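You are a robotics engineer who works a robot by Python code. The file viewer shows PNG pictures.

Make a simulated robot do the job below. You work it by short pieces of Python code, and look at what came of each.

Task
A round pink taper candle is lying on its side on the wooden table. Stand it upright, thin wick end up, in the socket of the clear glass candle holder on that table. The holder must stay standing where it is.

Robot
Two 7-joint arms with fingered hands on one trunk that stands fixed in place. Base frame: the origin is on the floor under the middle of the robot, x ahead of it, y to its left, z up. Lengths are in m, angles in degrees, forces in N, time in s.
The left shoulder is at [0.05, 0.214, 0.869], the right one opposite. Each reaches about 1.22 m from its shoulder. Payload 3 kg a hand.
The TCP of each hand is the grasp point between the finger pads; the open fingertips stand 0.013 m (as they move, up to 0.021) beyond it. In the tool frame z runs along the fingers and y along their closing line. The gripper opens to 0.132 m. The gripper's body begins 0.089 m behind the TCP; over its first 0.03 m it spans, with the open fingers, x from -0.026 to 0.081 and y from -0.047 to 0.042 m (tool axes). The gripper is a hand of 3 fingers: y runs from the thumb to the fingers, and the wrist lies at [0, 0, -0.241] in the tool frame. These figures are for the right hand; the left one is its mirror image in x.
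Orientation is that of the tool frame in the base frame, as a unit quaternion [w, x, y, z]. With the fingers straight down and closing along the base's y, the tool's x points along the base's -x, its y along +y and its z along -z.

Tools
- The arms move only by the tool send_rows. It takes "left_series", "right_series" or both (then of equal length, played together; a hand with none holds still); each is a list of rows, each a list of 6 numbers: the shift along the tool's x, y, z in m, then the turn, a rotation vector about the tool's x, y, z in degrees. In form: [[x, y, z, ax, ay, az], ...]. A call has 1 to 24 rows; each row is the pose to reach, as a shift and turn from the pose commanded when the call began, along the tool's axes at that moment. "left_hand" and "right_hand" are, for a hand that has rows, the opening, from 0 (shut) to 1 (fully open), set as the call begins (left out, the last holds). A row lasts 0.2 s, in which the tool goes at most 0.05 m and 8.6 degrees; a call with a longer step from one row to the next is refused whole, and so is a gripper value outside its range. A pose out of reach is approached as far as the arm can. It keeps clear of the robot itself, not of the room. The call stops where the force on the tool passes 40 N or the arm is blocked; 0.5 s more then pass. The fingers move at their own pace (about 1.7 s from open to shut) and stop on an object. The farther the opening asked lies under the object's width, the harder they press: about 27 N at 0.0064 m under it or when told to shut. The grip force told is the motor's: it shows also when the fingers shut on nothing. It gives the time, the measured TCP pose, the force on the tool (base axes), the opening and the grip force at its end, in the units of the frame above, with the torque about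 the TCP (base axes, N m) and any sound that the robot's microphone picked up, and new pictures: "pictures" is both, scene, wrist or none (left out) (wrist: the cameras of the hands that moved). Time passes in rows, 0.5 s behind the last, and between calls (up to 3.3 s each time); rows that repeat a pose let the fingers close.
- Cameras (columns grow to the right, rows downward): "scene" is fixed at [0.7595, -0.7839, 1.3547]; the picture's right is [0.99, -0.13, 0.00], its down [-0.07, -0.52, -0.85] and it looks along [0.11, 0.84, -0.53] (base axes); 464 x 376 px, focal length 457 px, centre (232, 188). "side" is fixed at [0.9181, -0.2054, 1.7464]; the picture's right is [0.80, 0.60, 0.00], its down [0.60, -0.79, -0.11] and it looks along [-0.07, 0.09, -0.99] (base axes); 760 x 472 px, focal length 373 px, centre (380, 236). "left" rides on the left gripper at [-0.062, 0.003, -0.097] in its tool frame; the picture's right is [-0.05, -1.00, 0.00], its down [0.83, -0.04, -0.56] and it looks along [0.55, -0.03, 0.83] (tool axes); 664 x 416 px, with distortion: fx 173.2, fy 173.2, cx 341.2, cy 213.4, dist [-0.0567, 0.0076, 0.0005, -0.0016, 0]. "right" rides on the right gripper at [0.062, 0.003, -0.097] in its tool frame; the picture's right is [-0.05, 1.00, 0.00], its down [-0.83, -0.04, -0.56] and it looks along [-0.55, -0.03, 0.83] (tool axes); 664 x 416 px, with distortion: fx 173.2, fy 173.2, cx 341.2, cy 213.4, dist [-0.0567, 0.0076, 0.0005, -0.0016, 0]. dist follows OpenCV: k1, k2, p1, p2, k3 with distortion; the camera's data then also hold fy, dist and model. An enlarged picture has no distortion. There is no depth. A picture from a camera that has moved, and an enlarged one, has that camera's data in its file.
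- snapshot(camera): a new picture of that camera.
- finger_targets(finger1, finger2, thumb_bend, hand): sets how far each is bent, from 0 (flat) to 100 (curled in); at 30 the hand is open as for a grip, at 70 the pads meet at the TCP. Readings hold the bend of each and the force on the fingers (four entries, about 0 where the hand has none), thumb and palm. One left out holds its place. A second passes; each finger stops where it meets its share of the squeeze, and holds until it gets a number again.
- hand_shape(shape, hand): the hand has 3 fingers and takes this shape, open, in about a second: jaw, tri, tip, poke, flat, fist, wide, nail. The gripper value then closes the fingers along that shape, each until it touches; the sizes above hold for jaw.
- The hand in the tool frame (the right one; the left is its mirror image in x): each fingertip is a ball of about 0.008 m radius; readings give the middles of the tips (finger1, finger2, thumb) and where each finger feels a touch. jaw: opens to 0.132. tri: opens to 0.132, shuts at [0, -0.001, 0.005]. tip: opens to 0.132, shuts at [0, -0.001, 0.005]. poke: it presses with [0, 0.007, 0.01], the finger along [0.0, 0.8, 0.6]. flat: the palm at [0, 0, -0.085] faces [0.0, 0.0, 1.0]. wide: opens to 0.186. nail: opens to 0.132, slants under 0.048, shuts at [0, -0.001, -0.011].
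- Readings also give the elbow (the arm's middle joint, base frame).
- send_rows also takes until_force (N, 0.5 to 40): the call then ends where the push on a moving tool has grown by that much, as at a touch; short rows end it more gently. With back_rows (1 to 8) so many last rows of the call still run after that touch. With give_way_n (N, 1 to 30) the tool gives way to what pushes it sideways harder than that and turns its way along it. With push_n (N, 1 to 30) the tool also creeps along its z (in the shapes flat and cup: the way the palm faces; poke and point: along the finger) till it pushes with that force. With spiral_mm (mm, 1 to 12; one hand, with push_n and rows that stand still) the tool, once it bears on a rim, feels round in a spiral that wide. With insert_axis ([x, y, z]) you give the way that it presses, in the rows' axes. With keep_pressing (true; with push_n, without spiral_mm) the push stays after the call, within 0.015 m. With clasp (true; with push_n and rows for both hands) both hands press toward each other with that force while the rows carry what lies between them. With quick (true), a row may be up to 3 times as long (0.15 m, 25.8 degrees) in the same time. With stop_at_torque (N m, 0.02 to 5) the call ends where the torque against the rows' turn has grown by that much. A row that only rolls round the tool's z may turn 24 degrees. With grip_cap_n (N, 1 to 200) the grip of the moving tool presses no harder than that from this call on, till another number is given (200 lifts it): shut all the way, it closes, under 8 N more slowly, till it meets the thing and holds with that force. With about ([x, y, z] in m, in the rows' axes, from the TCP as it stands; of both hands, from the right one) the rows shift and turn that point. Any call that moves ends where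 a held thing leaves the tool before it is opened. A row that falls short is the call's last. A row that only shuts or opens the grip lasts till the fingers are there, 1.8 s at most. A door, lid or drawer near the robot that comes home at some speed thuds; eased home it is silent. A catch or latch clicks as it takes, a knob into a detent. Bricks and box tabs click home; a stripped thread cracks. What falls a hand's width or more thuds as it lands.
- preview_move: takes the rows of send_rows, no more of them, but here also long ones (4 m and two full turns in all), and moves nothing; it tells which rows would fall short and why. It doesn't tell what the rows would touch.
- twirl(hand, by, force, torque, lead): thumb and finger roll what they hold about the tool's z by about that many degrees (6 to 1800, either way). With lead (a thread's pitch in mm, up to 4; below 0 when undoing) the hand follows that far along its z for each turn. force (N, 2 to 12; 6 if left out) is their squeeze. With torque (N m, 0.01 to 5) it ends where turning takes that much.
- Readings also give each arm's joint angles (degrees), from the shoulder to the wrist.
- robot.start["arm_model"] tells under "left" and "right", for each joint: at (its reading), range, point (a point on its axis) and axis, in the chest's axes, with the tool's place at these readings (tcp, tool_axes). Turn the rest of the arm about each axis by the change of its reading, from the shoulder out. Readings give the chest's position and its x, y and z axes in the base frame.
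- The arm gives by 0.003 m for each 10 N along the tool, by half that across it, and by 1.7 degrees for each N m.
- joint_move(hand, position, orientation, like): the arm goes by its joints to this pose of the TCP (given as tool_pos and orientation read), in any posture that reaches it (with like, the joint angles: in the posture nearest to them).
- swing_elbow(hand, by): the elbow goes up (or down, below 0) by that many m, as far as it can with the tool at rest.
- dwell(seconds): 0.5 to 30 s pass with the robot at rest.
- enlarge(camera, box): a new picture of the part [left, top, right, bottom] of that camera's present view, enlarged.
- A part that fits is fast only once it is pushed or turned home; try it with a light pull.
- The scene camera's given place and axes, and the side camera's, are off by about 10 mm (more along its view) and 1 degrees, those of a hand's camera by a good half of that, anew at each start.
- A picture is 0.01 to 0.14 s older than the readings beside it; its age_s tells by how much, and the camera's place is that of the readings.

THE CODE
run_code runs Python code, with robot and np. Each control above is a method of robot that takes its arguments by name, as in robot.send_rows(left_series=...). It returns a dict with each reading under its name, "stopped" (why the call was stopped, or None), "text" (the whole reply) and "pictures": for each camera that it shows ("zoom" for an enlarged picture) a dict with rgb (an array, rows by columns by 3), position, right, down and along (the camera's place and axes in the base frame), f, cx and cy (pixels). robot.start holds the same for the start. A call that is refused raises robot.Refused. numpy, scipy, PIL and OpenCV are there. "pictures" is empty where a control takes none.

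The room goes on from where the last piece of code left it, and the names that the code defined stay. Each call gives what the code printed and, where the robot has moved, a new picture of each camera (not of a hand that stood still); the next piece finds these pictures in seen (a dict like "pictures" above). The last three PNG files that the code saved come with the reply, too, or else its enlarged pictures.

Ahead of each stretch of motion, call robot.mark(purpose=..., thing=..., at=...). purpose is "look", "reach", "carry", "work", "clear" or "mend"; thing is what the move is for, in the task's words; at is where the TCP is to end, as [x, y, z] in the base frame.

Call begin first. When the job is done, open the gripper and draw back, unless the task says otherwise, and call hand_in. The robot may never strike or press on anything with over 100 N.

Request:
begin()

```text
The code runs in /workdir/runs/start0.
clock: 0.0
left_tool_pos: [0.6037, 0.1822, 0.9835]
left_orientation: [0.0, 0.047, 0.999, 0.0]
left_contact_force: [0.1, 1.2, 0.3]
left_moment: [0.01, -0.03, 0.0]
left_opening: 0.1317
left_finger_force: 0.0
left_shape: jaw
left_bend: [30.0, 30.0, 30.0]
left_finger forces: [0.1, 0.0, 0.0, 0.0, 0.0, 0.0]
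left_fingertips: [[-0.0126, 0.0732, 0.0052], [0.0122, 0.0741, 0.005], [-0.0002, -0.0747, 0.0037]]
left_joint angles: [0.3, 8.6, -3.2, 20.6, 6.1, 23.9, 85.3]
left_elbow: [0.3808, 0.1839, 1.3919]
right_tool_pos: [0.6021, -0.3686, 1.0247]
right_orientation: [-0.001, 0.047, 0.999, 0.0]
right_contact_force: [0.2, -0.5, -0.3]
right_moment: [0.01, 0.0, 0.01]
right_opening: 0.132
right_finger_force: 0.0
right_shape: jaw
right_bend: [30.0, 30.0, 30.0]
right_finger forces: [0.0, 0.0, 0.1, 0.0, 0.1, 0.1]
right_fingertips: [[0.0125, 0.0746, 0.0055], [-0.0116, 0.0735, 0.0049], [-0.0008, -0.0748, 0.0043]]
right_joint angles: [16.0, 9.2, -0.3, 17.9, 0.5, 26.9, -100.5]
right_elbow: [0.3769, -0.3036, 1.4009]
chest position: [0.0003, -0.0003, 0.9526]
chest axes: [[1.0, 0.0, 0.0], [0.0, 1.0, 0.0], [0.0, 0.0, 1.0]]
at 0 s; pictures: scene, right, left, side
```

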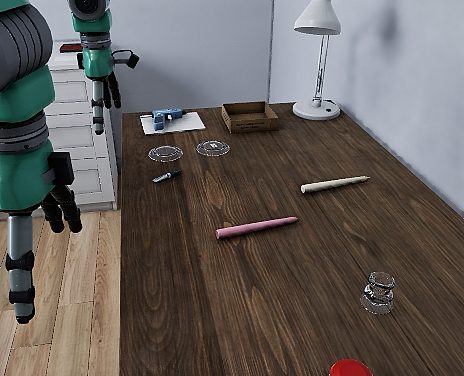

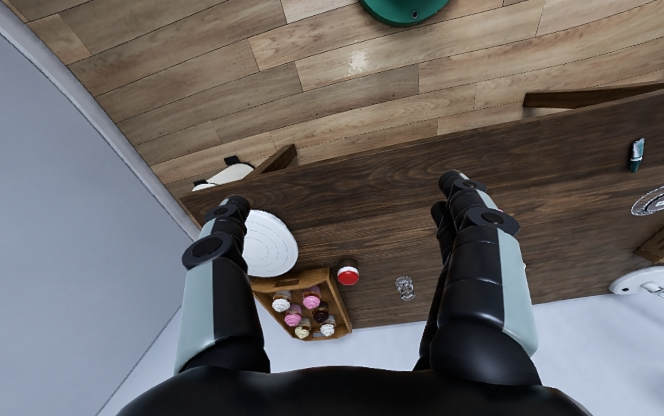

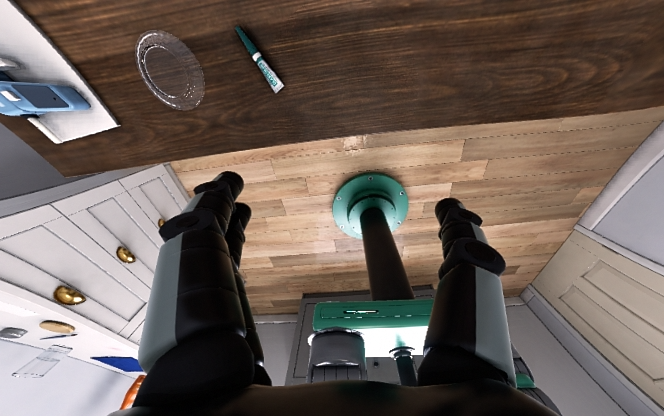

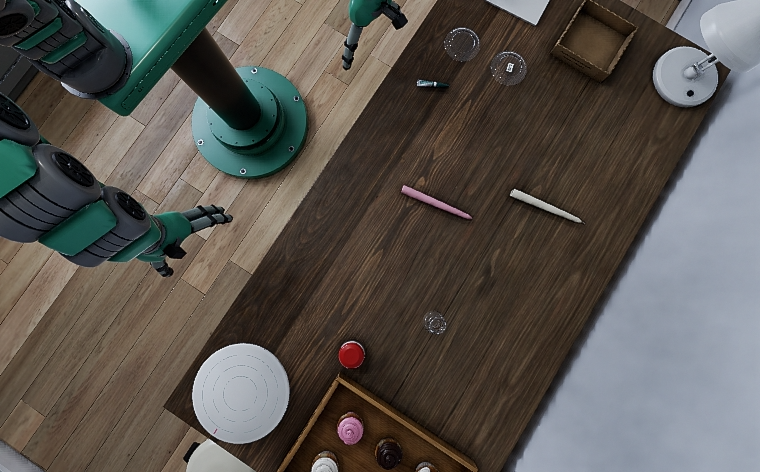

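```python
import numpy as np, cv2, json
from PIL import Image
print(robot.start.keys())
print(robot.start["arm_model"])
for k,v in robot.start["pictures"].items():
    print(k,{kk:(vv if kk!='rgb' else vv.shape) for kk,vv in v.items()})
Z={}
Z['sc_c']=robot.enlarge(camera="scene",box=[205,190,315,270])['pictures']['zoom']
Z['sc_h']=robot.enlarge(camera="scene",box=[345,260,415,325])['pictures']['zoom']
Z['sd_c']=robot.enlarge(camera="side",box=[390,170,490,235])['pictures']['zoom']
Z['sd_h']=robot.enlarge(camera="side",box=[405,298,465,348])['pictures']['zoom']
for k,v in Z.items():
    print(k,{kk:(vv if kk!='rgb' else vv.shape) for kk,vv in v.items()})
    Image.fromarray(v['rgb']).save(k+'.png')
```

```text
dict_keys(['stopped', 'text', 'clock', 'left_tool_pos', 'left_orientation', 'left_contact_force', 'left_moment', 'left_opening', 'left_finger_force', 'left_shape', 'left_bend', 'left_finger forces', 'left_fingertips', 'left_joint angles', 'left_elbow', 'right_tool_pos', 'right_orientation', 'right_contact_force', 'right_moment', 'right_opening', 'right_finger_force', 'right_shape', 'right_bend', 'right_finger forces', 'right_fingertips', 'right_joint angles', 'right_elbow', 'chest position', 'chest axes', 'pictures', 'arm_model'])
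{'left': {'at': [0.27, 8.6, -3.2, 20.61, 6.07, 23.9, 85.26], 'range': [[-141.0, 141.0], [-24.0, 37.0], [-36.0, 36.0], [-17.0, 37.0], [-164.0, 164.0], [-39.0, 39.0], [-172.0, 172.0]], 'point': [[0.05, 0.2138, -0.085], [0.0837, 0.2139, 0.1473], [0.1497, 0.21, 0.2836], [0.3825, 0.1844, 0.4354], [0.4544, 0.1836, 0.4116], [0.6033, 0.182, 0.2709], [0.6033, 0.182, 0.2109]], 'axis': [[0.0, 0.0, 1.0], [-0.0143, 3.0, 0.0], [-1.8005, -0.0086, 0.8707], [0.1753, 3.9759, 0.4018], [-0.9494, 0.0102, 0.3138], [0.0321, 2.9998, -0.0001], [0.0, 0.0, 1.0]], 'slides': [False, False, False, False, False, False, False], 'tcp': [0.6033, 0.182, 0.0295], 'tool_axes': [[-0.9956, 0.0933, 0.0], [0.0933, 0.9956, 0.0], [0.0, 0.0, -1.0]]}, 'right': {'at': [16.03, 9.23, -0.25, 17.87, 0.46, 26.94, -100.5], 'range': [[-141.0, 141.0], [-24.0, 37.0], [-36.0, 36.0], [-17.0, 37.0], [-164.0, 164.0], [-39.0, 39.0], [-172.0, 172.0]], 'point': [[0.05, -0.2137, -0.085], [0.0847, -0.2237, 0.1466], [0.1524, -0.2428, 0.2808], [0.376, -0.3047, 0.4463], [0.4479, -0.3252, 0.4342], [0.6019, -0.369, 0.3116], [0.6019, -0.369, 0.2516]], 'axis': [[0.0, 0.0, -1.0], [0.8286, 2.8833, 0.0], [1.7023, -0.4892, -0.9289], [1.089, 3.8488, -0.0314], [0.9496, -0.27, -0.1594], [0.8205, 2.8856, 0.0002], [0.0001, 0.0, -1.0]], 'slides': [False, False, False, False, False, False, False], 'tcp': [0.602, -0.369, 0.0703], 'tool_axes': [[-0.9956, 0.0936, -0.0001], [0.0936, 0.9956, 0.0], [0.0001, 0.0, -1.0]]}}
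scene {'position': array([ 0.7595, -0.7839,  1.3547]), 'right': array([ 0.9918, -0.128 ,  0.    ]), 'down': array([-0.0672, -0.5208, -0.851 ]), 'along': array([ 0.1089,  0.8441, -0.5251]), 'f': 456.6, 'cx': 232.0, 'cy': 188.0, 'age_s': 0.132, 'rgb': (376, 464, 3)}
right {'position': array([ 0.5402, -0.3602,  1.1201]), 'right': array([0.1437, 0.9896, 0.0011]), 'down': array([ 0.823 , -0.1201,  0.5552]), 'along': array([ 0.5496, -0.0789, -0.8317]), 'f': 173.2, 'cx': 341.2, 'cy': 213.4, 'fy': 173.2, 'dist': array([-0.0567,  0.0076,  0.0005, -0.0016,  0.    ]), 'model': 'radial', 'age_s': 0.127, 'rgb': (416, 664, 3)}
left {'position': array([0.6655, 0.179 , 1.0803]), 'right': array([-4.250e-02, -9.991e-01,  3.000e-04]), 'down': array([-0.8311,  0.0355,  0.5549]), 'along': array([-0.5544,  0.0233, -0.8319]), 'f': 173.2, 'cx': 341.2, 'cy': 213.4, 'fy': 173.2, 'dist': array([-0.0567,  0.0076,  0.0005, -0.0016,  0.    ]), 'model': 'radial', 'age_s': 0.112, 'rgb': (416, 664, 3)}
side {'position': array([ 0.9181, -0.2054,  1.7464]), 'right': array([0.7993, 0.6009, 0.    ]), 'down': array([ 0.5972, -0.7945, -0.1101]), 'along': array([-0.0661,  0.088 , -0.9939]), 'f': 372.8, 'cx': 380.0, 'cy': 236.0, 'age_s': 0.123, 'rgb': (472, 760, 3)}
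sc_c {'position': array([ 0.7595, -0.7839,  1.3547]), 'right': array([ 0.9918, -0.128 ,  0.    ]), 'down': array([-0.0672, -0.5208, -0.851 ]), 'along': array([ 0.1089,  0.8441, -0.5251]), 'f': 1925.8, 'cx': 113.9, 'cy': 10.8, 'age_s': 0.132, 'rgb': (376, 464, 3)}
sc_h {'position': array([ 0.7595, -0.7839,  1.3547]), 'right': array([ 0.9918, -0.128 ,  0.    ]), 'down': array([-0.0672, -0.5208, -0.851 ]), 'along': array([ 0.1089,  0.8441, -0.5251]), 'f': 2641.0, 'cx': -624.1, 'cy': -416.5, 'age_s': 0.132, 'rgb': (376, 464, 3)}
sd_c {'position': array([ 0.9181, -0.2054,  1.7464]), 'right': array([0.7993, 0.6009, 0.    ]), 'down': array([ 0.5972, -0.7945, -0.1101]), 'along': array([-0.0661,  0.088 , -0.9939]), 'f': 2707.0, 'cx': -55.7, 'cy': 479.3, 'age_s': 0.123, 'rgb': (472, 760, 3)}
sd_h {'position': array([ 0.9181, -0.2054,  1.7464]), 'right': array([0.7993, 0.6009, 0.    ]), 'down': array([ 0.5972, -0.7945, -0.1101]), 'along': array([-0.0661,  0.088 , -0.9939]), 'f': 3519.1, 'cx': -139.2, 'cy': -585.3, 'age_s': 0.123, 'rgb': (472, 760, 3)}
at 0 s; pictures: sc_h.png, sd_c.png, sd_h.png
```

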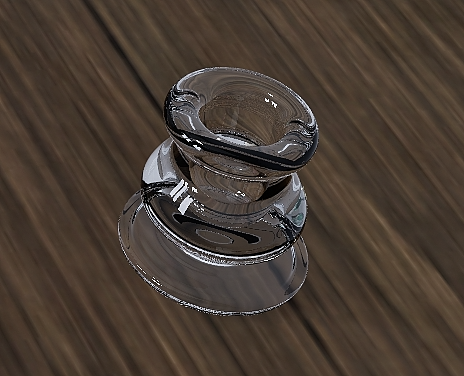

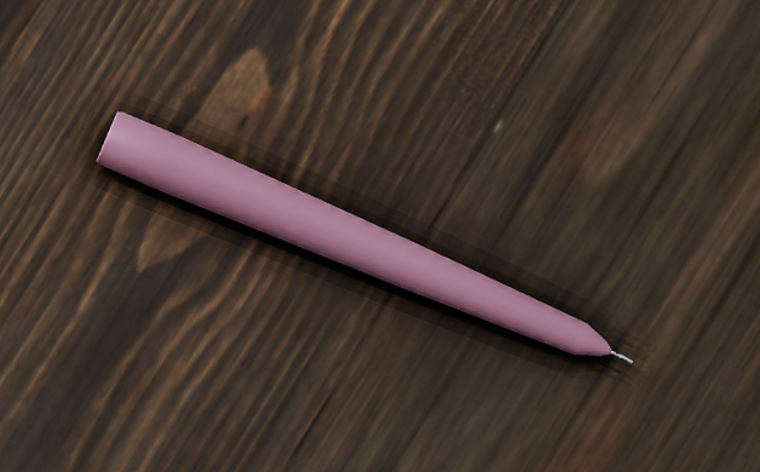

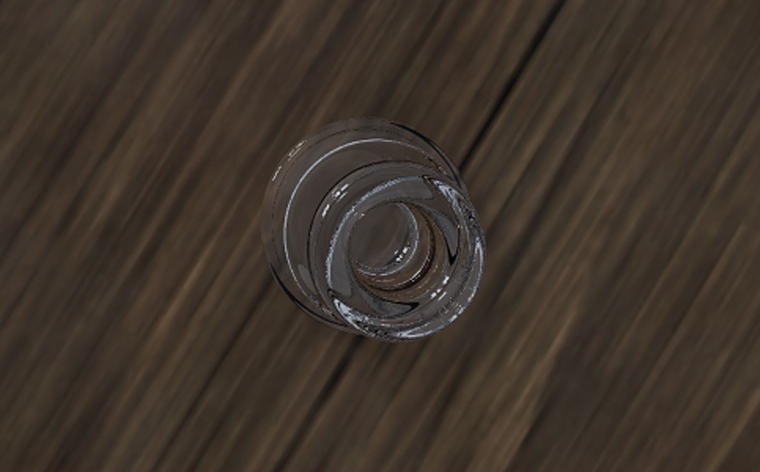

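View /workdir/runs/start0/sc_c.png

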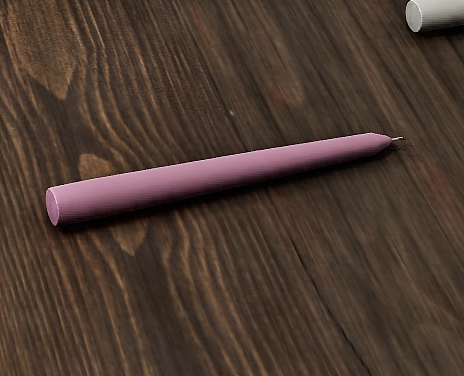

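```python
def ray(c,u,v):
    if 'dist' in c and c['dist'] is not None and np.any(c['dist']):
        K=np.array([[c['f'],0,c['cx']],[0,c.get('fy',c['f']),c['cy']],[0,0,1]])
        p=cv2.undistortPointsIter(np.array([[[u,v]]],float),K,np.array(c['dist']),None,None,(3,100,1e-9))[0,0]
        x,y=p
    else:
        x=(u-c['cx'])/c['f'];y=(v-c['cy'])/c['f']
    d=x*np.array(c['right'])+y*np.array(c['down'])+np.array(c['along'])
    return np.array(c['position']),d/np.linalg.norm(d)
def tri(*rs):
    A=np.zeros((3,3));b=np.zeros(3)
    for o,d in rs:
        M=np.eye(3)-np.outer(d,d);A+=M;b+=M@o
    p=np.linalg.solve(A,b)
    return p,[np.linalg.norm(np.cross(p-o,d)) for o,d in rs]
def onz(r,z):
    o,d=r;return o+d*(z-o[2])/d[2]
def proj(c,p):
    q=np.array(p)-np.array(c['position'])
    x=q@c['right'];y=q@c['down'];z=q@c['along']
    x/=z;y/=z
    if 'dist' in c and c['dist'] is not None:
        k1,k2,p1,p2,k3=c['dist'];r2=x*x+y*y
        s=1+k1*r2+k2*r2*r2+k3*r2**3
        x,y=x*s+2*p1*x*y+p2*(r2+2*x*x),y*s+p1*(r2+2*y*y)+2*p2*x*y
    return np.array([c['cx']+c['f']*x,c['cy']+c['f']*y])
np.set_printoptions(precision=4,suppress=True)
print('base',tri(ray(Z['sc_c'],52.5,207),ray(Z['sd_c'],108,136)))
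print('tip',tri(ray(Z['sc_c'],392,140),ray(Z['sd_c'],611,352)))
print('wick',tri(ray(Z['sc_c'],404,138),ray(Z['sd_c'],633,361)))
print('hold top',tri(ray(Z['sc_h'],243,116),ray(Z['sd_h'],406,258)))
print('hold bot',tri(ray(Z['sc_h'],213,250),ray(Z['sd_h'],367,225)))
S=robot.start['pictures']
print('red',tri(ray(S['scene'],351,371),ray(S['side'],351,355)))
Z['r_h']=robot.enlarge(camera="right",box=[380,265,430,310])['pictures']['zoom']
Z['l_g']=robot.enlarge(camera="left",box=[120,10,300,125])['pictures']['zoom']
Z['sc_g']=robot.enlarge(camera="scene",box=[135,125,240,195])['pictures']['zoom']
Z['sd_g']=robot.enlarge(camera="side",box=[405,15,535,100])['pictures']['zoom']
for k in ['r_h','l_g','sc_g','sd_g']: Image.fromarray(Z[k]['rgb']).save(k+'.png')
```

```text
base (array([0.8263, 0.0263, 0.7327]), [np.float64(0.005012275828883981), np.float64(0.005012275828883934)])
tip (array([1.0268, 0.0775, 0.7209]), [np.float64(0.0023222906215789045), np.float64(0.002322290621579001)])
wick (array([1.0352, 0.0802, 0.7195]), [np.float64(0.0017602796082633334), np.float64(0.0017602796082635986)])
hold top (array([ 1.1059, -0.2135,  0.7843]), [np.float64(0.001692121104089898), np.float64(0.0016921211040895976)])
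hold bot (array([ 1.1043, -0.2138,  0.7271]), [np.float64(0.00017694104605001058), np.float64(0.00017694104605016735)])
red (array([ 0.9758, -0.4003,  0.803 ]), [np.float64(0.0005692176575874446), np.float64(0.000569217657587688)])
at 0 s; pictures: l_g.png, sc_g.png, sd_g.png
```

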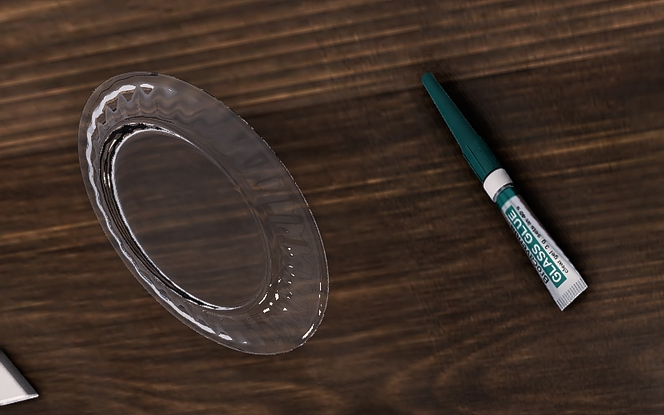

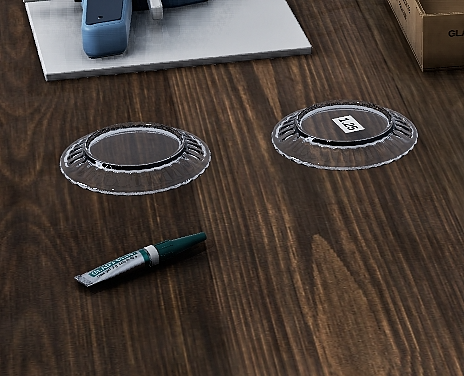

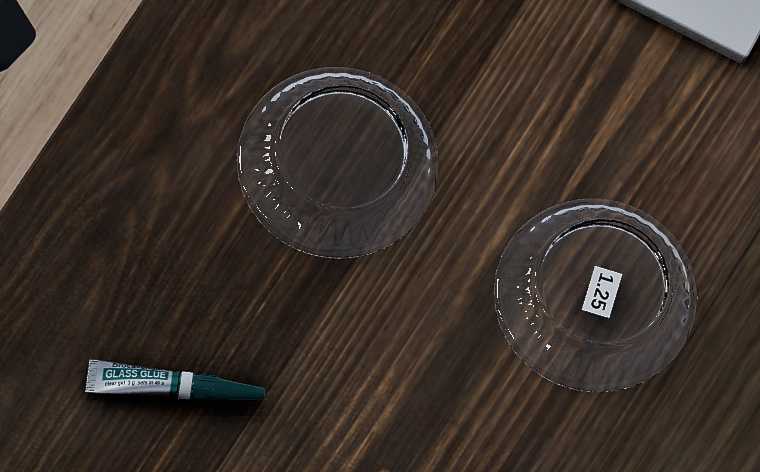

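View /workdir/runs/start0/r_h.png

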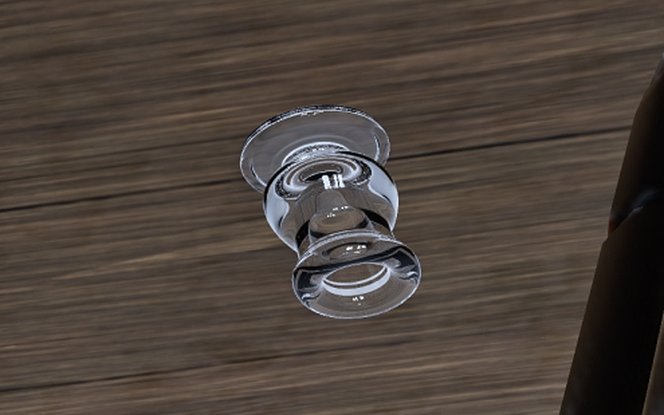

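```python
def zoom(cam,box,name):
    Z[name]=robot.enlarge(camera=cam,box=box)['pictures']['zoom']
    Image.fromarray(Z[name]['rgb']).save(name+'.png'); return Z[name]
from scipy.spatial.transform import Rotation as Rot
def q2R(q): return Rot.from_quat([q[1],q[2],q[3],q[0]]).as_matrix()
st=robot.start
tipsW={}
for h in ['left','right']:
    R=q2R(st[h+'_orientation']);p=np.array(st[h+'_tool_pos'])
    tipsW[h]=[p+R@np.array(t) for t in st[h+'_fingertips']]
    for t in tipsW[h]: print(h,t,proj(S['scene'],t),proj(S['side'],t))
zoom('scene',[0,200,130,335],'sc_rf');zoom('scene',[70,80,145,140],'sc_lf');zoom('side',[140,190,260,285],'sd_rf');zoom('side',[315,20,395,80],'sd_lf')
for n,h in [('sc_rf','right'),('sc_lf','left'),('sd_rf','right'),('sd_lf','left')]:
    im=Z[n]['rgb'].copy()
    for t in tipsW[h]:
        u=proj(Z[n],t); r=0.008*Z[n]['f']/((t-Z[n]['position'])@Z[n]['along'])
        cv2.circle(im,tuple(int(round(x)) for x in u),int(r),(255,0,0),1)
        print(n,u,r)
    Image.fromarray(im).resize((im.shape[1]*2,im.shape[0]*2),Image.LANCZOS).save(n+'_o.png')
```

```text
left [0.6231 0.2539 0.9783] [116.3824  97.0068] [398.2067  29.2969]
left [0.5985 0.2571 0.9785] [105.6728  96.9169] [390.1575  21.9183]
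left [0.5969 0.1078 0.9798] [ 97.0455 122.1271] [348.4836  72.1719]
right [ 0.5966 -0.2932  1.0192] [ 53.1346 220.578 ] [223.204  214.6394]
right [ 0.6205 -0.2965  1.0198] [ 72.2246 220.3472] [231.3623 223.1415]
right [ 0.5959 -0.4431  1.0204] [ 20.8888 308.9965] [173.2283 275.442 ]
sc_rf [148.072   57.3275] 17.7639771943348
sc_rf [201.2362  56.6848] 17.780197501669754
sc_rf [ 58.2697 303.5671] 22.842252650182576
sc_lf [286.9966 107.7216] 21.34119782279888
sc_lf [220.7474 107.1654] 21.342465495904616
sc_lf [167.3794 263.1143] 24.248675505581048
sd_rf [495.3248 122.3791] 20.124092518494113
sd_rf [535.856  164.6181] 20.19054612534945
sd_rf [247.0418 424.451 ] 20.523469396410558
sd_lf [719.9164  73.2425] 28.494013968266927
sd_lf [656.6004  15.2013] 28.434907579676825
sd_lf [328.7873 410.504 ] 28.937291600196453
at 0 s; pictures: sc_lf_o.png, sd_rf_o.png, sd_lf_o.png
```

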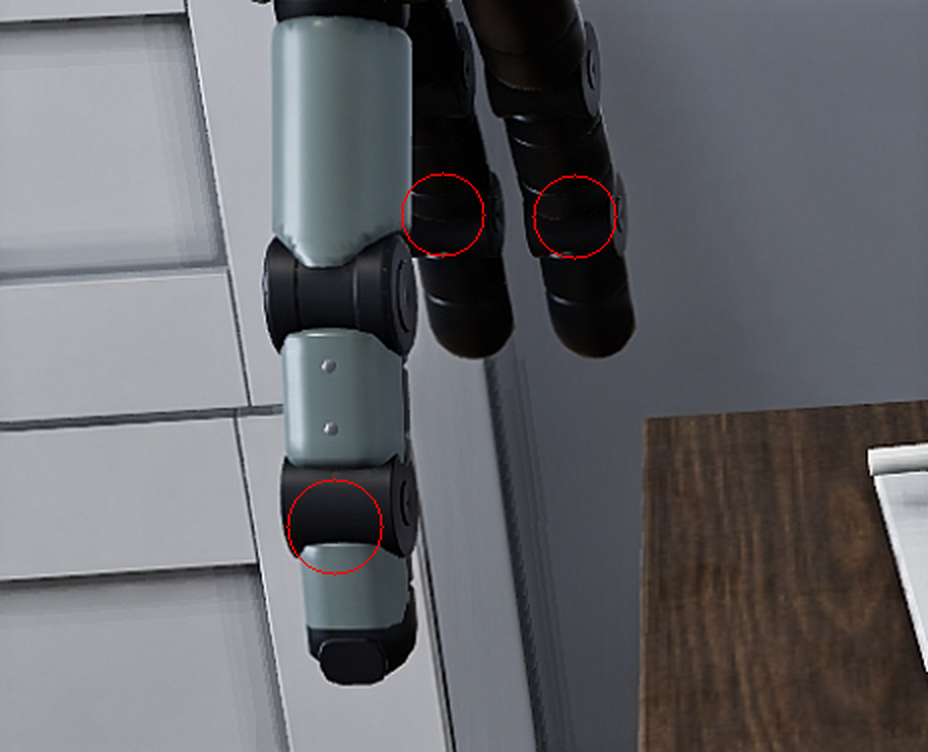

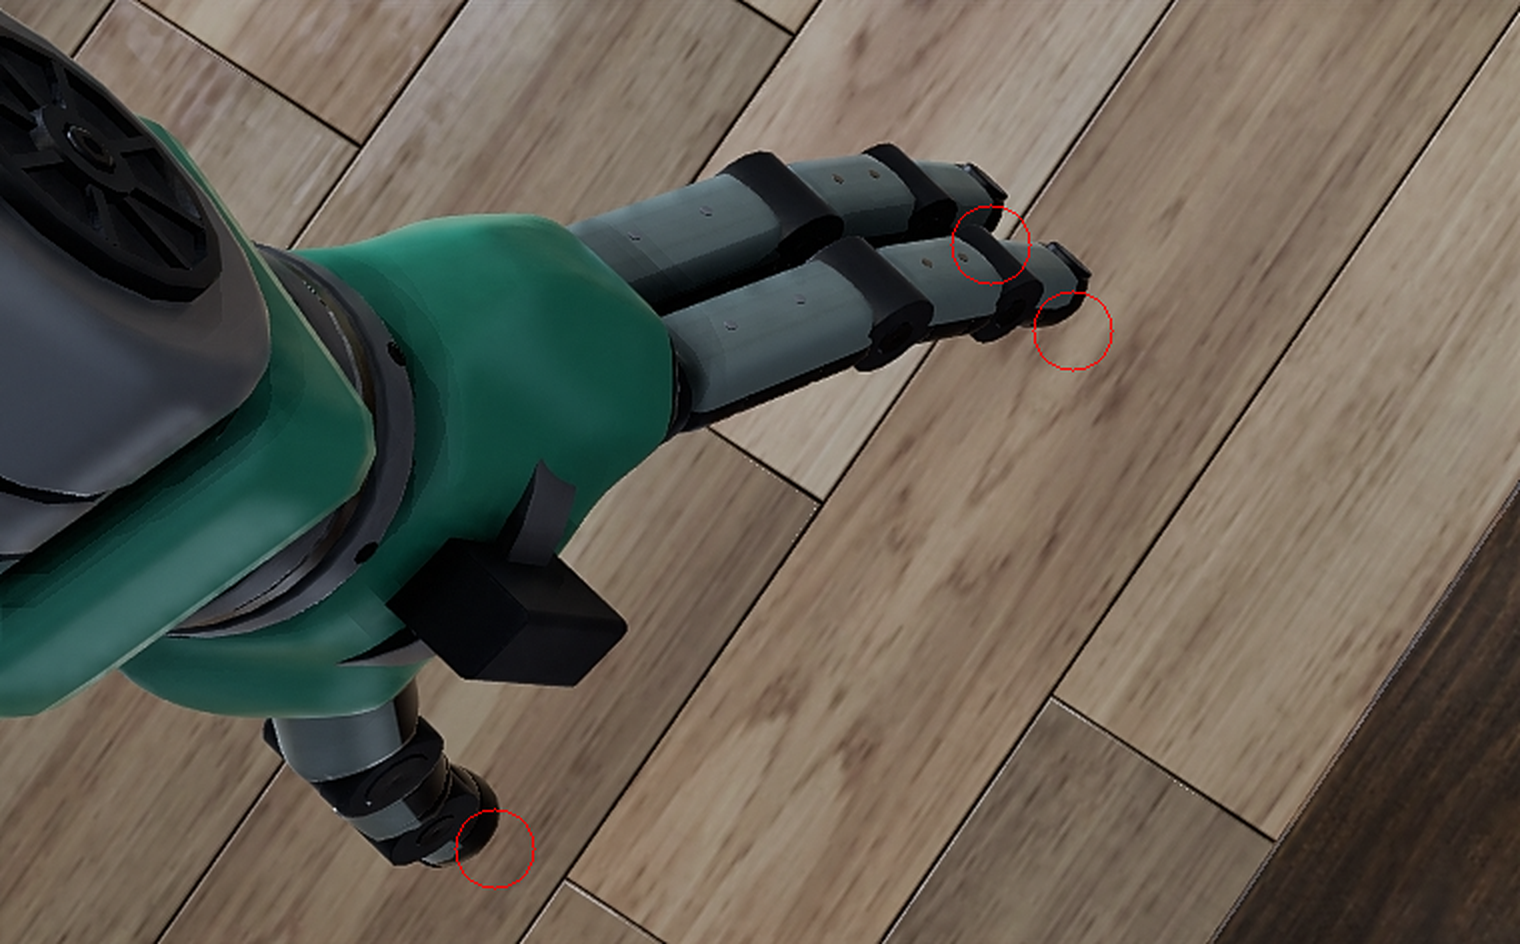

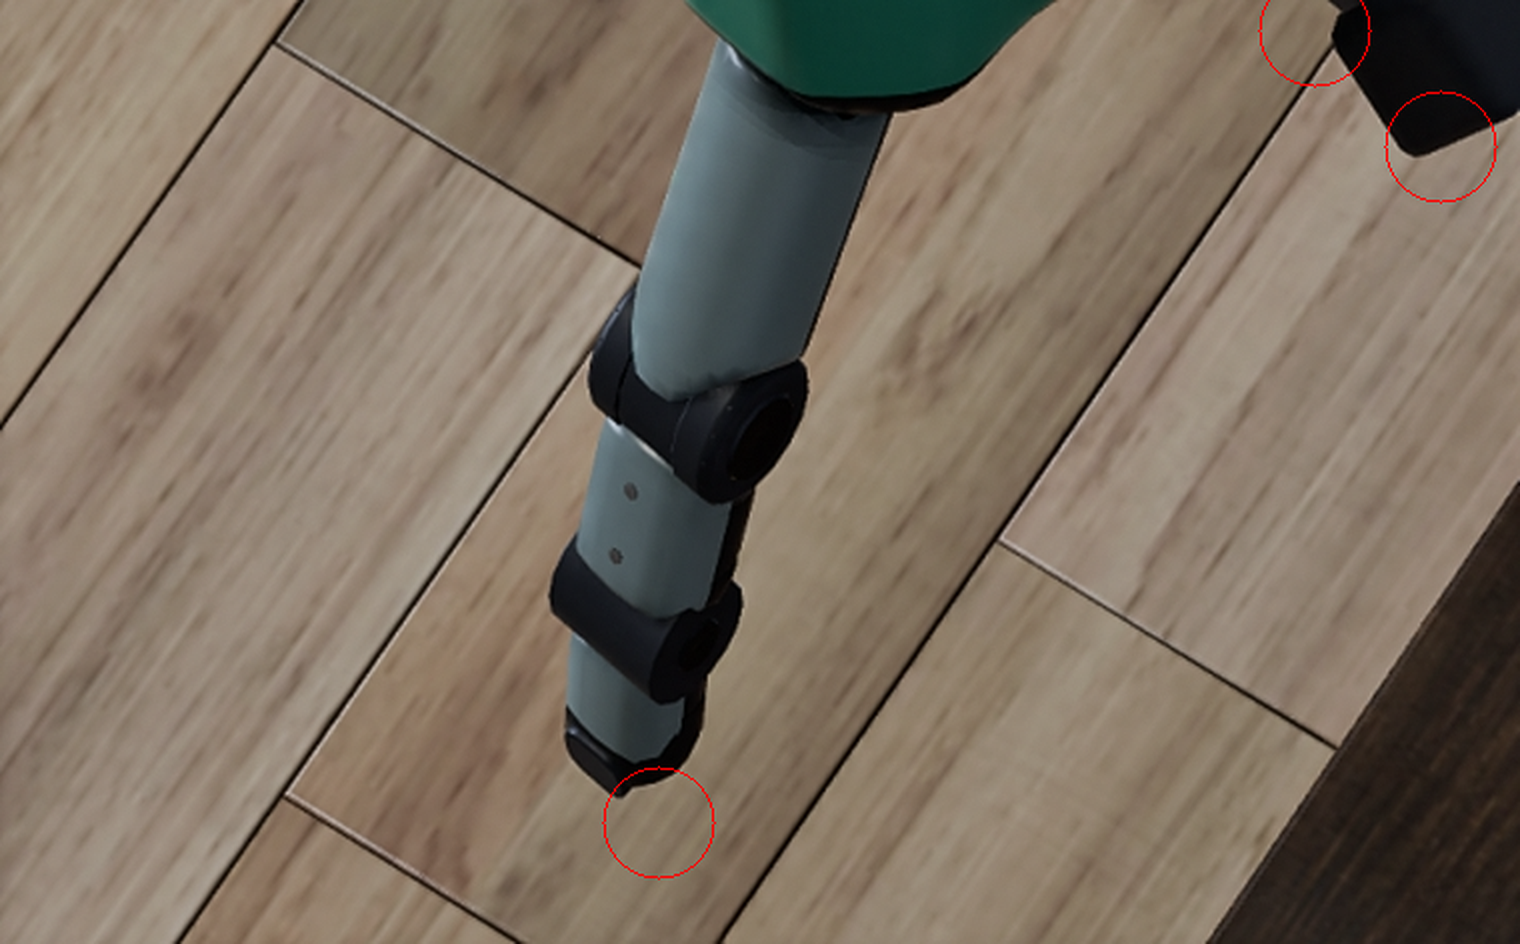

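View /workdir/runs/start0/sc_rf_o.png

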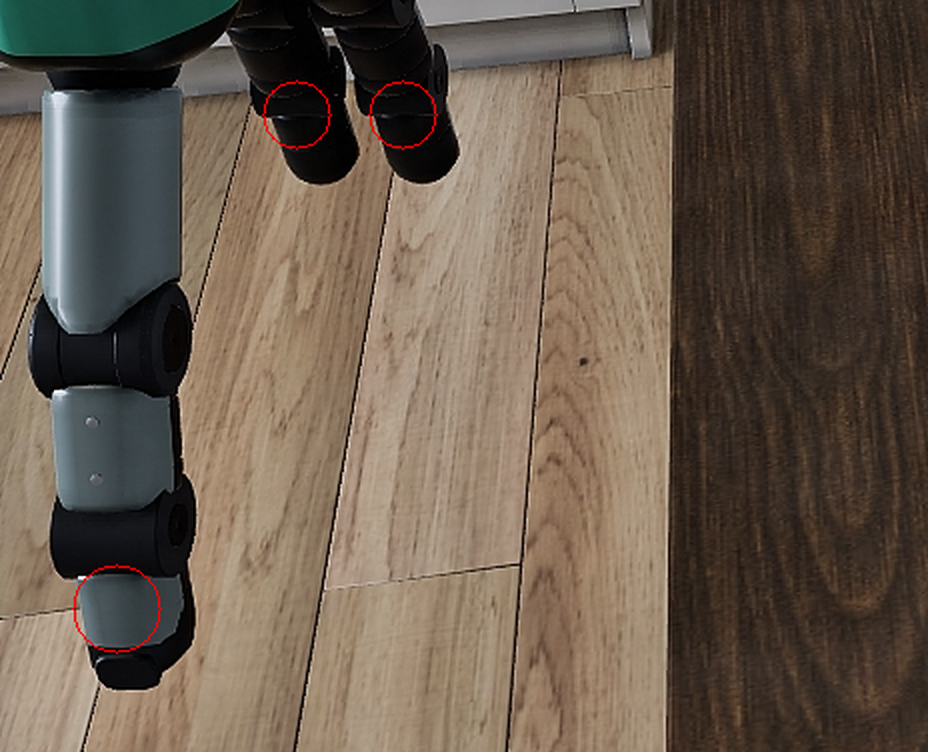

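```python
from scipy.optimize import least_squares
Z['scene']=S['scene'];Z['side']=S['side'];Z['right0']=S['right'];Z['left0']=S['left']
camof={}
def which(n):
    if n.startswith('sc'): return 'scene'
    if n.startswith('sd') or n.startswith('side'): return 'side'
    if n.startswith('r'): return 'right'
    return 'left'
CAMS=['scene','side','right','left']
def corr(c,x):
    # x: 3 shift, 3 rotvec in camera axes
    B=np.stack([c['right'],c['down'],c['along']],1)
    B2=B@Rot.from_rotvec(x[3:6]).as_matrix()
    d=dict(c);d['position']=np.array(c['position'])+B@x[:3];d['right'],d['down'],d['along']=B2.T
    return d
known=[('sc_rf',tipsW['right'][0],(161.5,75),3),('sc_rf',tipsW['right'][1],(211.5,74.5),3),('sc_rf',tipsW['right'][2],(71.5,316),4),
('sc_lf',tipsW['left'][0],(296.5,158),3),('sc_lf',tipsW['left'][1],(235.5,158),3),('sc_lf',tipsW['left'][2],(182,314),4),
('sd_rf',tipsW['right'][0],(482.5,101),4),('sd_rf',tipsW['right'][1],(525,142.5),4),('sd_rf',tipsW['right'][2],(229,401.5),4),('sd_lf',tipsW['left'][2],(324,367.5),5)]
free={'cbase':[('sc_c',(52.5,207),1.5),('sd_c',(108,136),2)],
'ctip':[('sc_c',(392,140),1.5),('sd_c',(611,352),2)],
'wick':[('sc_c',(404,138),1.5),('sd_c',(633,361),2)],
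'htop':[('sc_h',(243,116),3),('sd_h',(406,258),3),('r_h',(356,275),3)],
'hbot':[('sc_h',(213,246),5),('sd_h',(367,225),4),('r_h',(314,152),4)],
'gtip':[('l_g',(427,74),2),('sc_g',(205,236),1.5),('sd_g',(265,394),2)],
'g1':[('l_g',(587,287),2),('sc_g',(88,286),1.5),('sd_g',(85,391),2)],
'g2':[('l_g',(561,310),2),('sc_g',(75,277),1.5),('sd_g',(90,360),2)],
'lab':[('sc_g',(348,124),1.5),('sd_g',(602,292),2)],
}
def BA(known,free,extra=None):
    names=list(free)
    x0=np.zeros(24+3*len(names))
    for i,n in enumerate(names): x0[24+3*i:27+3*i]=tri(*[ray(Z[a],*u) for a,u,s in free[n]])[0]
    sig=np.array([.007,.007,.012,.014,.014,.014]*2+[.004,.004,.005,.008,.008,.008]*2)
    def res(x):
        r=list(x[:24]/sig)
        cc=lambda a:corr(Z[a],x[6*CAMS.index(which(a)):][:6])
        for a,P,u,s in known: r+=list((proj(cc(a),P)-u)/s)
        P={n:x[24+3*i:27+3*i] for i,n in enumerate(names)}
        for n in names:
            for a,u,s in free[n]: r+=list((proj(cc(a),P[n])-u)/s)
        if extra: r+=list(extra(P))
        return np.array(r)
    sol=least_squares(res,x0,x_scale=0.01)
    cov=np.linalg.inv(sol.jac.T@sol.jac);sd=np.sqrt(np.diag(cov))
    X={c:sol.x[6*i:6*i+6] for i,c in enumerate(CAMS)}
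    P={n:sol.x[24+3*i:27+3*i] for i,n in enumerate(names)}
    for c in CAMS: print(c,X[c][:3],np.degrees(X[c][3:]))
    for i,n in enumerate(names): print(n,P[n],sd[24+3*i:27+3*i])
    print('chi2',2*sol.cost,len(sol.fun)-len(sol.x)); print(np.round(sol.fun[24:],1))
    return X,P
def extra(P):
    return [(P['htop'][0]-P['hbot'][0])/.001,(P['htop'][1]-P['hbot'][1])/.001,(P['cbase'][2]-0.0105-P['hbot'][2]+0.001)/.002,(P['gtip'][2]-0.004-P['hbot'][2])/.003,(P['cbase'][2]-P['ctip'][2]-0.003)/.002]
X,P=BA(known,free,extra)
```

```text
scene [ 0.0027 -0.0044 -0.0202] [ 0.6508 -0.0447 -0.2904]
side [-0.0004  0.0017  0.0085] [-0.4861  0.1333 -0.0502]
right [-0.0009  0.0005 -0.0012] [-0.0506 -0.118   0.0614]
left [-0.0034  0.0007  0.0004] [-0.0227 -0.084  -0.35  ]
cbase [0.8319 0.0131 0.7583] [0.0015 0.0019 0.003 ]
ctip [1.0272 0.0602 0.7532] [0.0021 0.0024 0.0035]
wick [1.0356 0.0633 0.751 ] [0.0022 0.0025 0.0039]
htop [ 1.1078 -0.2194  0.8042] [0.0027 0.0014 0.0032]
hbot [ 1.1071 -0.2195  0.7501] [0.0028 0.0015 0.0033]
gtip [0.7621 0.3234 0.7545] [0.0014 0.0035 0.0031]
g1 [0.6892 0.2725 0.7522] [0.0014 0.0031 0.0029]
g2 [0.6808 0.2885 0.7498] [0.0014 0.0032 0.003 ]
lab [0.8654 0.4672 0.7576] [0.0016 0.0054 0.0043]
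chi2 24.28312373051532 44
[-0.7  0.2 -0.3  0.3  0.6 -0.7  1.1  0.5 -0.2  0.2  0.1 -0.2 -0.1 -0.2
 -0.5  0.1  0.5  1.1 -0.6 -1.5 -0.4  0.2  0.4  0.2 -0.3 -0.7 -0.1  0.4
  0.3  0.  -0.2 -0.2  0.6  0.5 -0.8 -1.   0.2  0.7  0.1 -0.3  0.9  0.5
 -0.3 -1.  -0.4  0.4  0.3 -0.3 -0.2  0.7  0.1 -0.1 -0.5 -0.   0.4  0.2
  0.2 -0.3 -0.5  0.1  0.3 -0.1  0.   0.  -0.  -0.   0.7  0.1 -0.6  0.1
  1.1]
at 0 s; pictures: none, as the robot has not moved
```

```python
from scipy.spatial.transform import Slerp
cur={'p':np.array(st['right_tool_pos']),'R':q2R(st['right_orientation'])}
def rel(p,R,p0=None,R0=None):
    p0=cur['p'] if p0 is None else p0; R0=cur['R'] if R0 is None else R0
    return [float(a) for a in np.r_[R0.T@(np.array(p)-p0),np.degrees(Rot.from_matrix(R0.T@R).as_rotvec())]]
def Rdown(az):
    a=np.radians(az);x=-np.array([np.cos(a),np.sin(a),0]);z=np.array([0,0,-1.]);return np.stack([x,np.cross(z,x),z],1)
def Rfwd(az):
    a=np.radians(az);z=np.array([np.cos(a),np.sin(a),0]);x=np.array([0,0,-1.]);return np.stack([x,np.cross(z,x),z],1)
cd=P['ctip']-P['cbase'];az=np.degrees(np.arctan2(cd[1],cd[0]));print(az,np.linalg.norm(cd))
g=P['cbase']+0.08*cd/np.linalg.norm(cd);print(g)
rows=[rel([g[0],g[1],0.85],Rdown(az)),rel([g[0],g[1],0.762],Rdown(az)),rel([g[0],g[1],0.85],Rdown(az)),rel([1.1075,-0.2195,0.92],Rfwd(0)),rel([1.1075,-0.2195,0.85],Rfwd(0)),rel([1.0,-0.2195,0.87],Rfwd(0))]
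r=robot.preview_move(right_series=rows);print(r['text'])
```

```text
13.580226158683475 0.20101169713039804
[0.9096 0.0318 0.7563]
right hand would fall short: row 1, 2, 3, 4 (row 1: joint 6 at its end (1 is at the shoulder); short by 0.14 m and 5.0 degrees; another posture of the arm reaches the last pose)
right fingertips at the last pose, as now bent (base frame): [[1.005, -0.146, 0.858], [1.005, -0.146, 0.882], [1.004, -0.295, 0.87]]
at 0 s; pictures: scene, side
```

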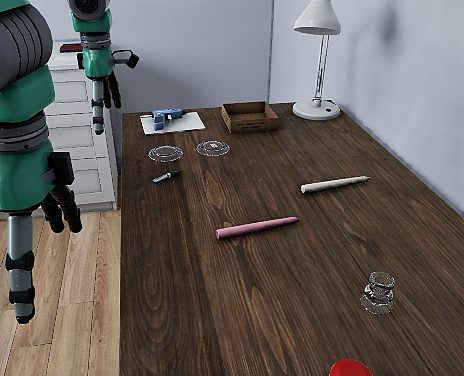

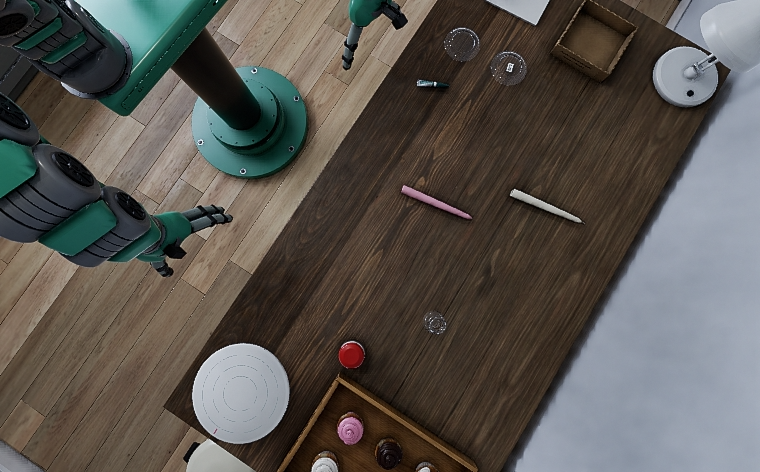

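```python
AM=robot.start['arm_model'];chest=np.array(st['chest position'])
def FK(h,q,pts=False):
    m=AM[h];R=np.eye(3);t=np.zeros(3);out=[]
    for i in range(7):
        a=np.array(m['axis'][i]);p=np.array(m['point'][i])
        out.append(R@p+t+chest)
        Ri=Rot.from_rotvec(a*np.radians(q[i]-m['at'][i])).as_matrix()
        t=t+R@(p-Ri@p);R=R@Ri
    T=np.array(m['tool_axes']).T
    if pts: return R@np.array(m['tcp'])+t+chest,R@T,np.array(out)
    return R@np.array(m['tcp'])+t+chest,R@T
def IK(h,p,R,q0=None):
    m=AM[h];rg=np.array(m['range']);q0=np.array(m['at']) if q0 is None else np.clip(q0,rg[:,0]+.01,rg[:,1]-.01)
    def f(q):
        pp,RR=FK(h,q);return np.r_[(pp-p)*1000,np.degrees(Rot.from_matrix(RR@R.T).as_rotvec())*3,(q-q0)*0.002]
    s=least_squares(f,q0,bounds=(rg[:,0],rg[:,1]));return s.x,np.linalg.norm(s.fun[:3]),np.linalg.norm(s.fun[3:6])/3
def Rtilt(az,t):
    R=Rdown(az);return Rot.from_rotvec(-np.radians(t)*R[:,1]).as_matrix()@R
print(Rtilt(0,90),Rfwd(0))
for h in ['right','left']:
    for t in [0,15,30,45,60]:
        print(h,t,IK(h,np.array([g[0],g[1],0.762]),Rtilt(az,t)))
for t in [60,75,90,105,120]:
    print(t,IK('right',np.array([1.1075,-0.2195,0.86]),Rtilt(0,t)))
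for t in [0,15,30,45,60]:
    print(t,robot.preview_move(right_series=[rel([g[0],g[1],0.762],Rtilt(az,t))])['text'].split('\n')[0])
pl=np.array(st['left_tool_pos']);Rl=q2R(st['left_orientation'])
for t in [0,15,30,45,60]:
    print(t,robot.preview_move(left_series=[rel([g[0],g[1],0.762],Rtilt(az,t),pl,Rl)])['text'].split('\n')[0])
for t in [45,60,75,90,105,120,135]:
  for z in [0.86,0.92]:
    print(t,z,robot.preview_move(right_series=[rel([1.1075,-0.2195,z],Rtilt(0,t))])['text'].split('\n')[0])
```

```text
[[-0.  0.  1.]
 [ 0.  1.  0.]
 [-1.  0. -0.]] [[ 0. -0.  1.]
 [ 0.  1.  0.]
 [-1.  0.  0.]]
right 0 (array([-15.8736,  27.1521,  -0.0477,  -0.7751,   0.0138,  25.3545,
       -87.6038]), np.float64(66.41399066409998), np.float64(25.57719502297263))
right 15 (array([-16.0165,  27.5386,  -0.1025,  -0.7755,  -0.5964,  23.0171,
       -87.4004]), np.float64(47.02229261935839), np.float64(16.447257872902913))
right 30 (array([-16.1922,  28.0691,  -0.1731,  -0.7743,  -1.4506,  20.2405,
       -86.9012]), np.float64(27.252423425801766), np.float64(8.205970986794837))
right 45 (array([-16.4621,  28.8519,  -0.2801,  -0.7712,  -3.    ,  16.6587,
       -85.6734]), np.float64(7.167513950587718), np.float64(1.6432015909809037))
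right 60 (array([-22.9291,  27.595 ,   4.1491,   4.4029,  -4.4388,   6.5215,
       -86.1549]), np.float64(5.052865505333399e-05), np.float64(7.428036014320915e-05))
left 0 (array([-10.6747,  26.2814,  -0.6407,   0.4401,   0.2276,  24.9918,
       115.5582]), np.float64(62.440944300538206), np.float64(24.401617506040726))
left 15 (array([-12.1777,  26.648 ,  -1.1986,   0.4628,  -6.1281,  22.901 ,
       117.8729]), np.float64(44.98889432652307), np.float64(16.234146081797036))
left 30 (array([-13.93  ,  27.2124,  -1.8866,   0.5618, -14.6337,  20.4818,
       122.8938]), np.float64(28.237436783939646), np.float64(9.13064546353665))
left 45 (array([-16.0427,  28.1263,  -2.8403,   0.8443, -27.89  ,  17.6273,
       133.2336]), np.float64(13.744274452650611), np.float64(3.8449486657671685))
left 60 (array([-18.0498,  29.612 ,  -4.3307,   1.7703, -51.7394,  14.4932,
       155.2818]), np.float64(5.890136657696759), np.float64(1.4338394911754984))
60 (array([  0.4276,  27.7849,  -0.0315,  -0.7758,   0.3003,  10.1957,
       -90.3925]), np.float64(113.74464217924174), np.float64(9.159976120112285))
75 (array([  0.4431,  28.4592,  -0.0434,  -0.7762,   0.3426,   7.2508,
       -90.3959]), np.float64(111.00003036822352), np.float64(0.996147091380693))
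90 (array([  0.4598,  29.1394,  -0.091 ,  -0.7761,   0.0553,   4.2859,
       -90.0584]), np.float64(112.69751482299891), np.float64(7.180272975323036))
105 (array([  0.4524,  29.7774,  -0.1077,  -0.776 ,  -0.2272,   1.4511,
       -89.7365]), np.float64(118.49993735624793), np.float64(15.587480791626719))
120 (array([  0.4373,  30.3435,  -0.095 ,  -0.7753,  -0.2839,  -1.1675,
       -89.6454]), np.float64(127.4691054192342), np.float64(24.431643865702508))
0 right hand would fall short: row 1 (row 1: joint 6 at its end (1 is at the shoulder); short by 0.125 m and 4.0 degrees; no clear posture reaches the last pose from here; it does with the tool turned by [26.0, -16.0, 0.0] degrees about the base axes)
15 right hand would fall short: row 1 (row 1: the arm can't take that pose from this posture; short by 0.011 m and 0.0 degrees; no clear posture reaches the last pose from here; it does with the tool turned by [12.0, -8.0, 3.0] degrees about the base axes)
30 every row is in reach
45 every row is in reach
60 every row is in reach
0 left hand would fall short: row 1 (row 1: the arm can't take that pose from this posture; short by 0.089 m and 4.0 degrees; no clear posture reaches the last pose from here; it does with the tool turned by [4.0, -15.0, 0.0] degrees about the base axes)
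15 every row is in reach
30 every row is in reach
45 every row is in reach
60 left hand would fall short: row 1 (row 1: joint 3, 7 at its end (1 is at the shoulder); short by 0.068 m and 11.0 degrees; another posture of the arm reaches the last pose)
45 0.86 right hand would fall short: row 1 (row 1: the arm can't take that pose from this posture; short by 0.079 m and 7.0 degrees; no clear posture reaches the last pose from here; it does with the tool turned by [0.0, -15.0, 0.0] degrees about the base axes)
45 0.92 right hand would fall short: row 1 (row 1: the arm can't take that pose from this posture; short by 0.092 m and 8.0 degrees; no clear posture reaches the last pose from here; it does with the tool turned by [0.0, -15.0, 0.0] degrees about the base axes)
60 0.86 every row is in reach
60 0.92 every row is in reach
75 0.86 every row is in reach
75 0.92 every row is in reach
90 0.86 every row is in reach
90 0.92 every row is in reach
105 0.86 every row is in reach
105 0.92 every row is in reach
120 0.86 right hand would fall short: row 1 (row 1: joint 2 at its end (1 is at the shoulder); short by 0.03 m and 7.0 degrees; no clear posture reaches the last pose from here; it does with the tool turned by [0.0, 30.0, 0.0] degrees about the base axes)
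120 0.92 right hand would fall short: row 1 (row 1: joint 2 at its end (1 is at the shoulder); short by 0.019 m and 4.0 degrees; no clear posture reaches the last pose from here; it does with the tool turned by [0.0, 15.0, 0.0] degrees about the base axes)
135 0.86 right hand would fall short: row 1 (row 1: joint 2 at its end (1 is at the shoulder); short by 0.061 m and 14.0 degrees; no clear posture reaches the last pose from here)
135 0.92 right hand would fall short: row 1 (row 1: joint 2 at its end (1 is at the shoulder); short by 0.048 m and 12.0 degrees; no clear posture reaches the last pose from here; it does with the tool turned by [0.0, 30.0, 0.0] degrees about the base axes)
at 0 s; pictures: scene, side
```

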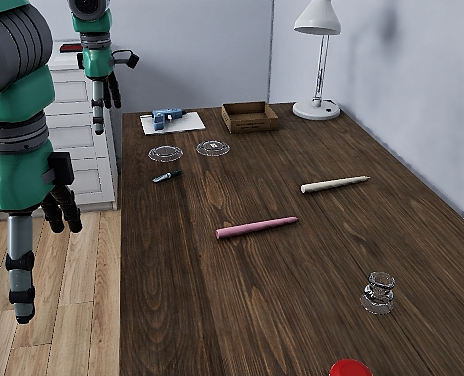

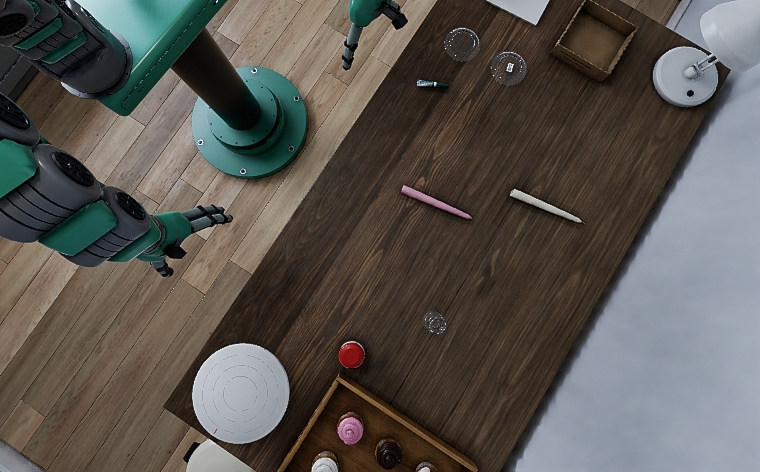

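```python
a_=cd/np.linalg.norm(cd);a_h=np.array([a_[0],a_[1],0]);a_h/=np.linalg.norm(a_h)
def pv(h,poses):
    p0,R0=(cur['p'],cur['R']) if h=='right' else (pl,Rl)
    t=robot.preview_move(**{h+'_series':[rel(p,R,p0,R0) for p,R in poses]})['text'].split('\n')[0]
    return t
def Rgr(az,t,phi=0,flip=False):
    R=Rtilt(az,t);a=np.array([np.cos(np.radians(az)),np.sin(np.radians(az)),0])
    R=Rot.from_rotvec(a*np.radians(phi)).as_matrix()@R
    if flip: R=R@np.diag([-1,-1,1])
    return R
for h in ['right','left']:
  for d in [0.04,0.06,0.08,0.10]:
    gg=P['cbase']+d*a_h;gg[2]=0.764
    for t in range(0,40,2):
        s=pv(h,[(gg,Rgr(az,t))])
        if 'every row' in s: break
    print(h,d,t,'sW',d-0.241*np.sin(np.radians(t)))
for azp in [-22]:
  for t in [75,90,100]:
    print(pv('left',[([0.9,0.03,0.9],Rtilt(azp,t)),([1.1075,-0.2195,0.87],Rtilt(azp,t))]))
zoom('scene',[40,0,160,140],'sc_lh');zoom('scene',[0,0,200,260],'sc_rh');zoom('side',[0,100,260,290],'sd_rh')
```

```text
right 0.04 8 sW 0.006459282668624229
right 0.06 12 sW 0.009893282512919994
right 0.08 16 sW 0.013571397248103204
right 0.1 22 sW 0.009719810986765207
left 0.04 8 sW 0.006459282668624229
left 0.06 12 sW 0.009893282512919994
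left 0.08 16 sW 0.013571397248103204
left 0.1 20 sW 0.01757314545851385
left hand would fall short: row 2 (row 2: the arm can't take that pose from this posture; short by 0.067 m and 0.0 degrees; no clear posture reaches the last pose from here)
left hand would fall short: row 2 (row 2: joint 2 at its end (1 is at the shoulder); short by 0.068 m and 0.0 degrees; no clear posture reaches the last pose from here)
left hand would fall short: row 2 (row 2: joint 2 at its end (1 is at the shoulder); short by 0.083 m and 0.0 degrees; no clear posture reaches the last pose from here)
at 0 s; pictures: scene, side, sc_lh.png, sc_rh.png, sd_rh.png
```

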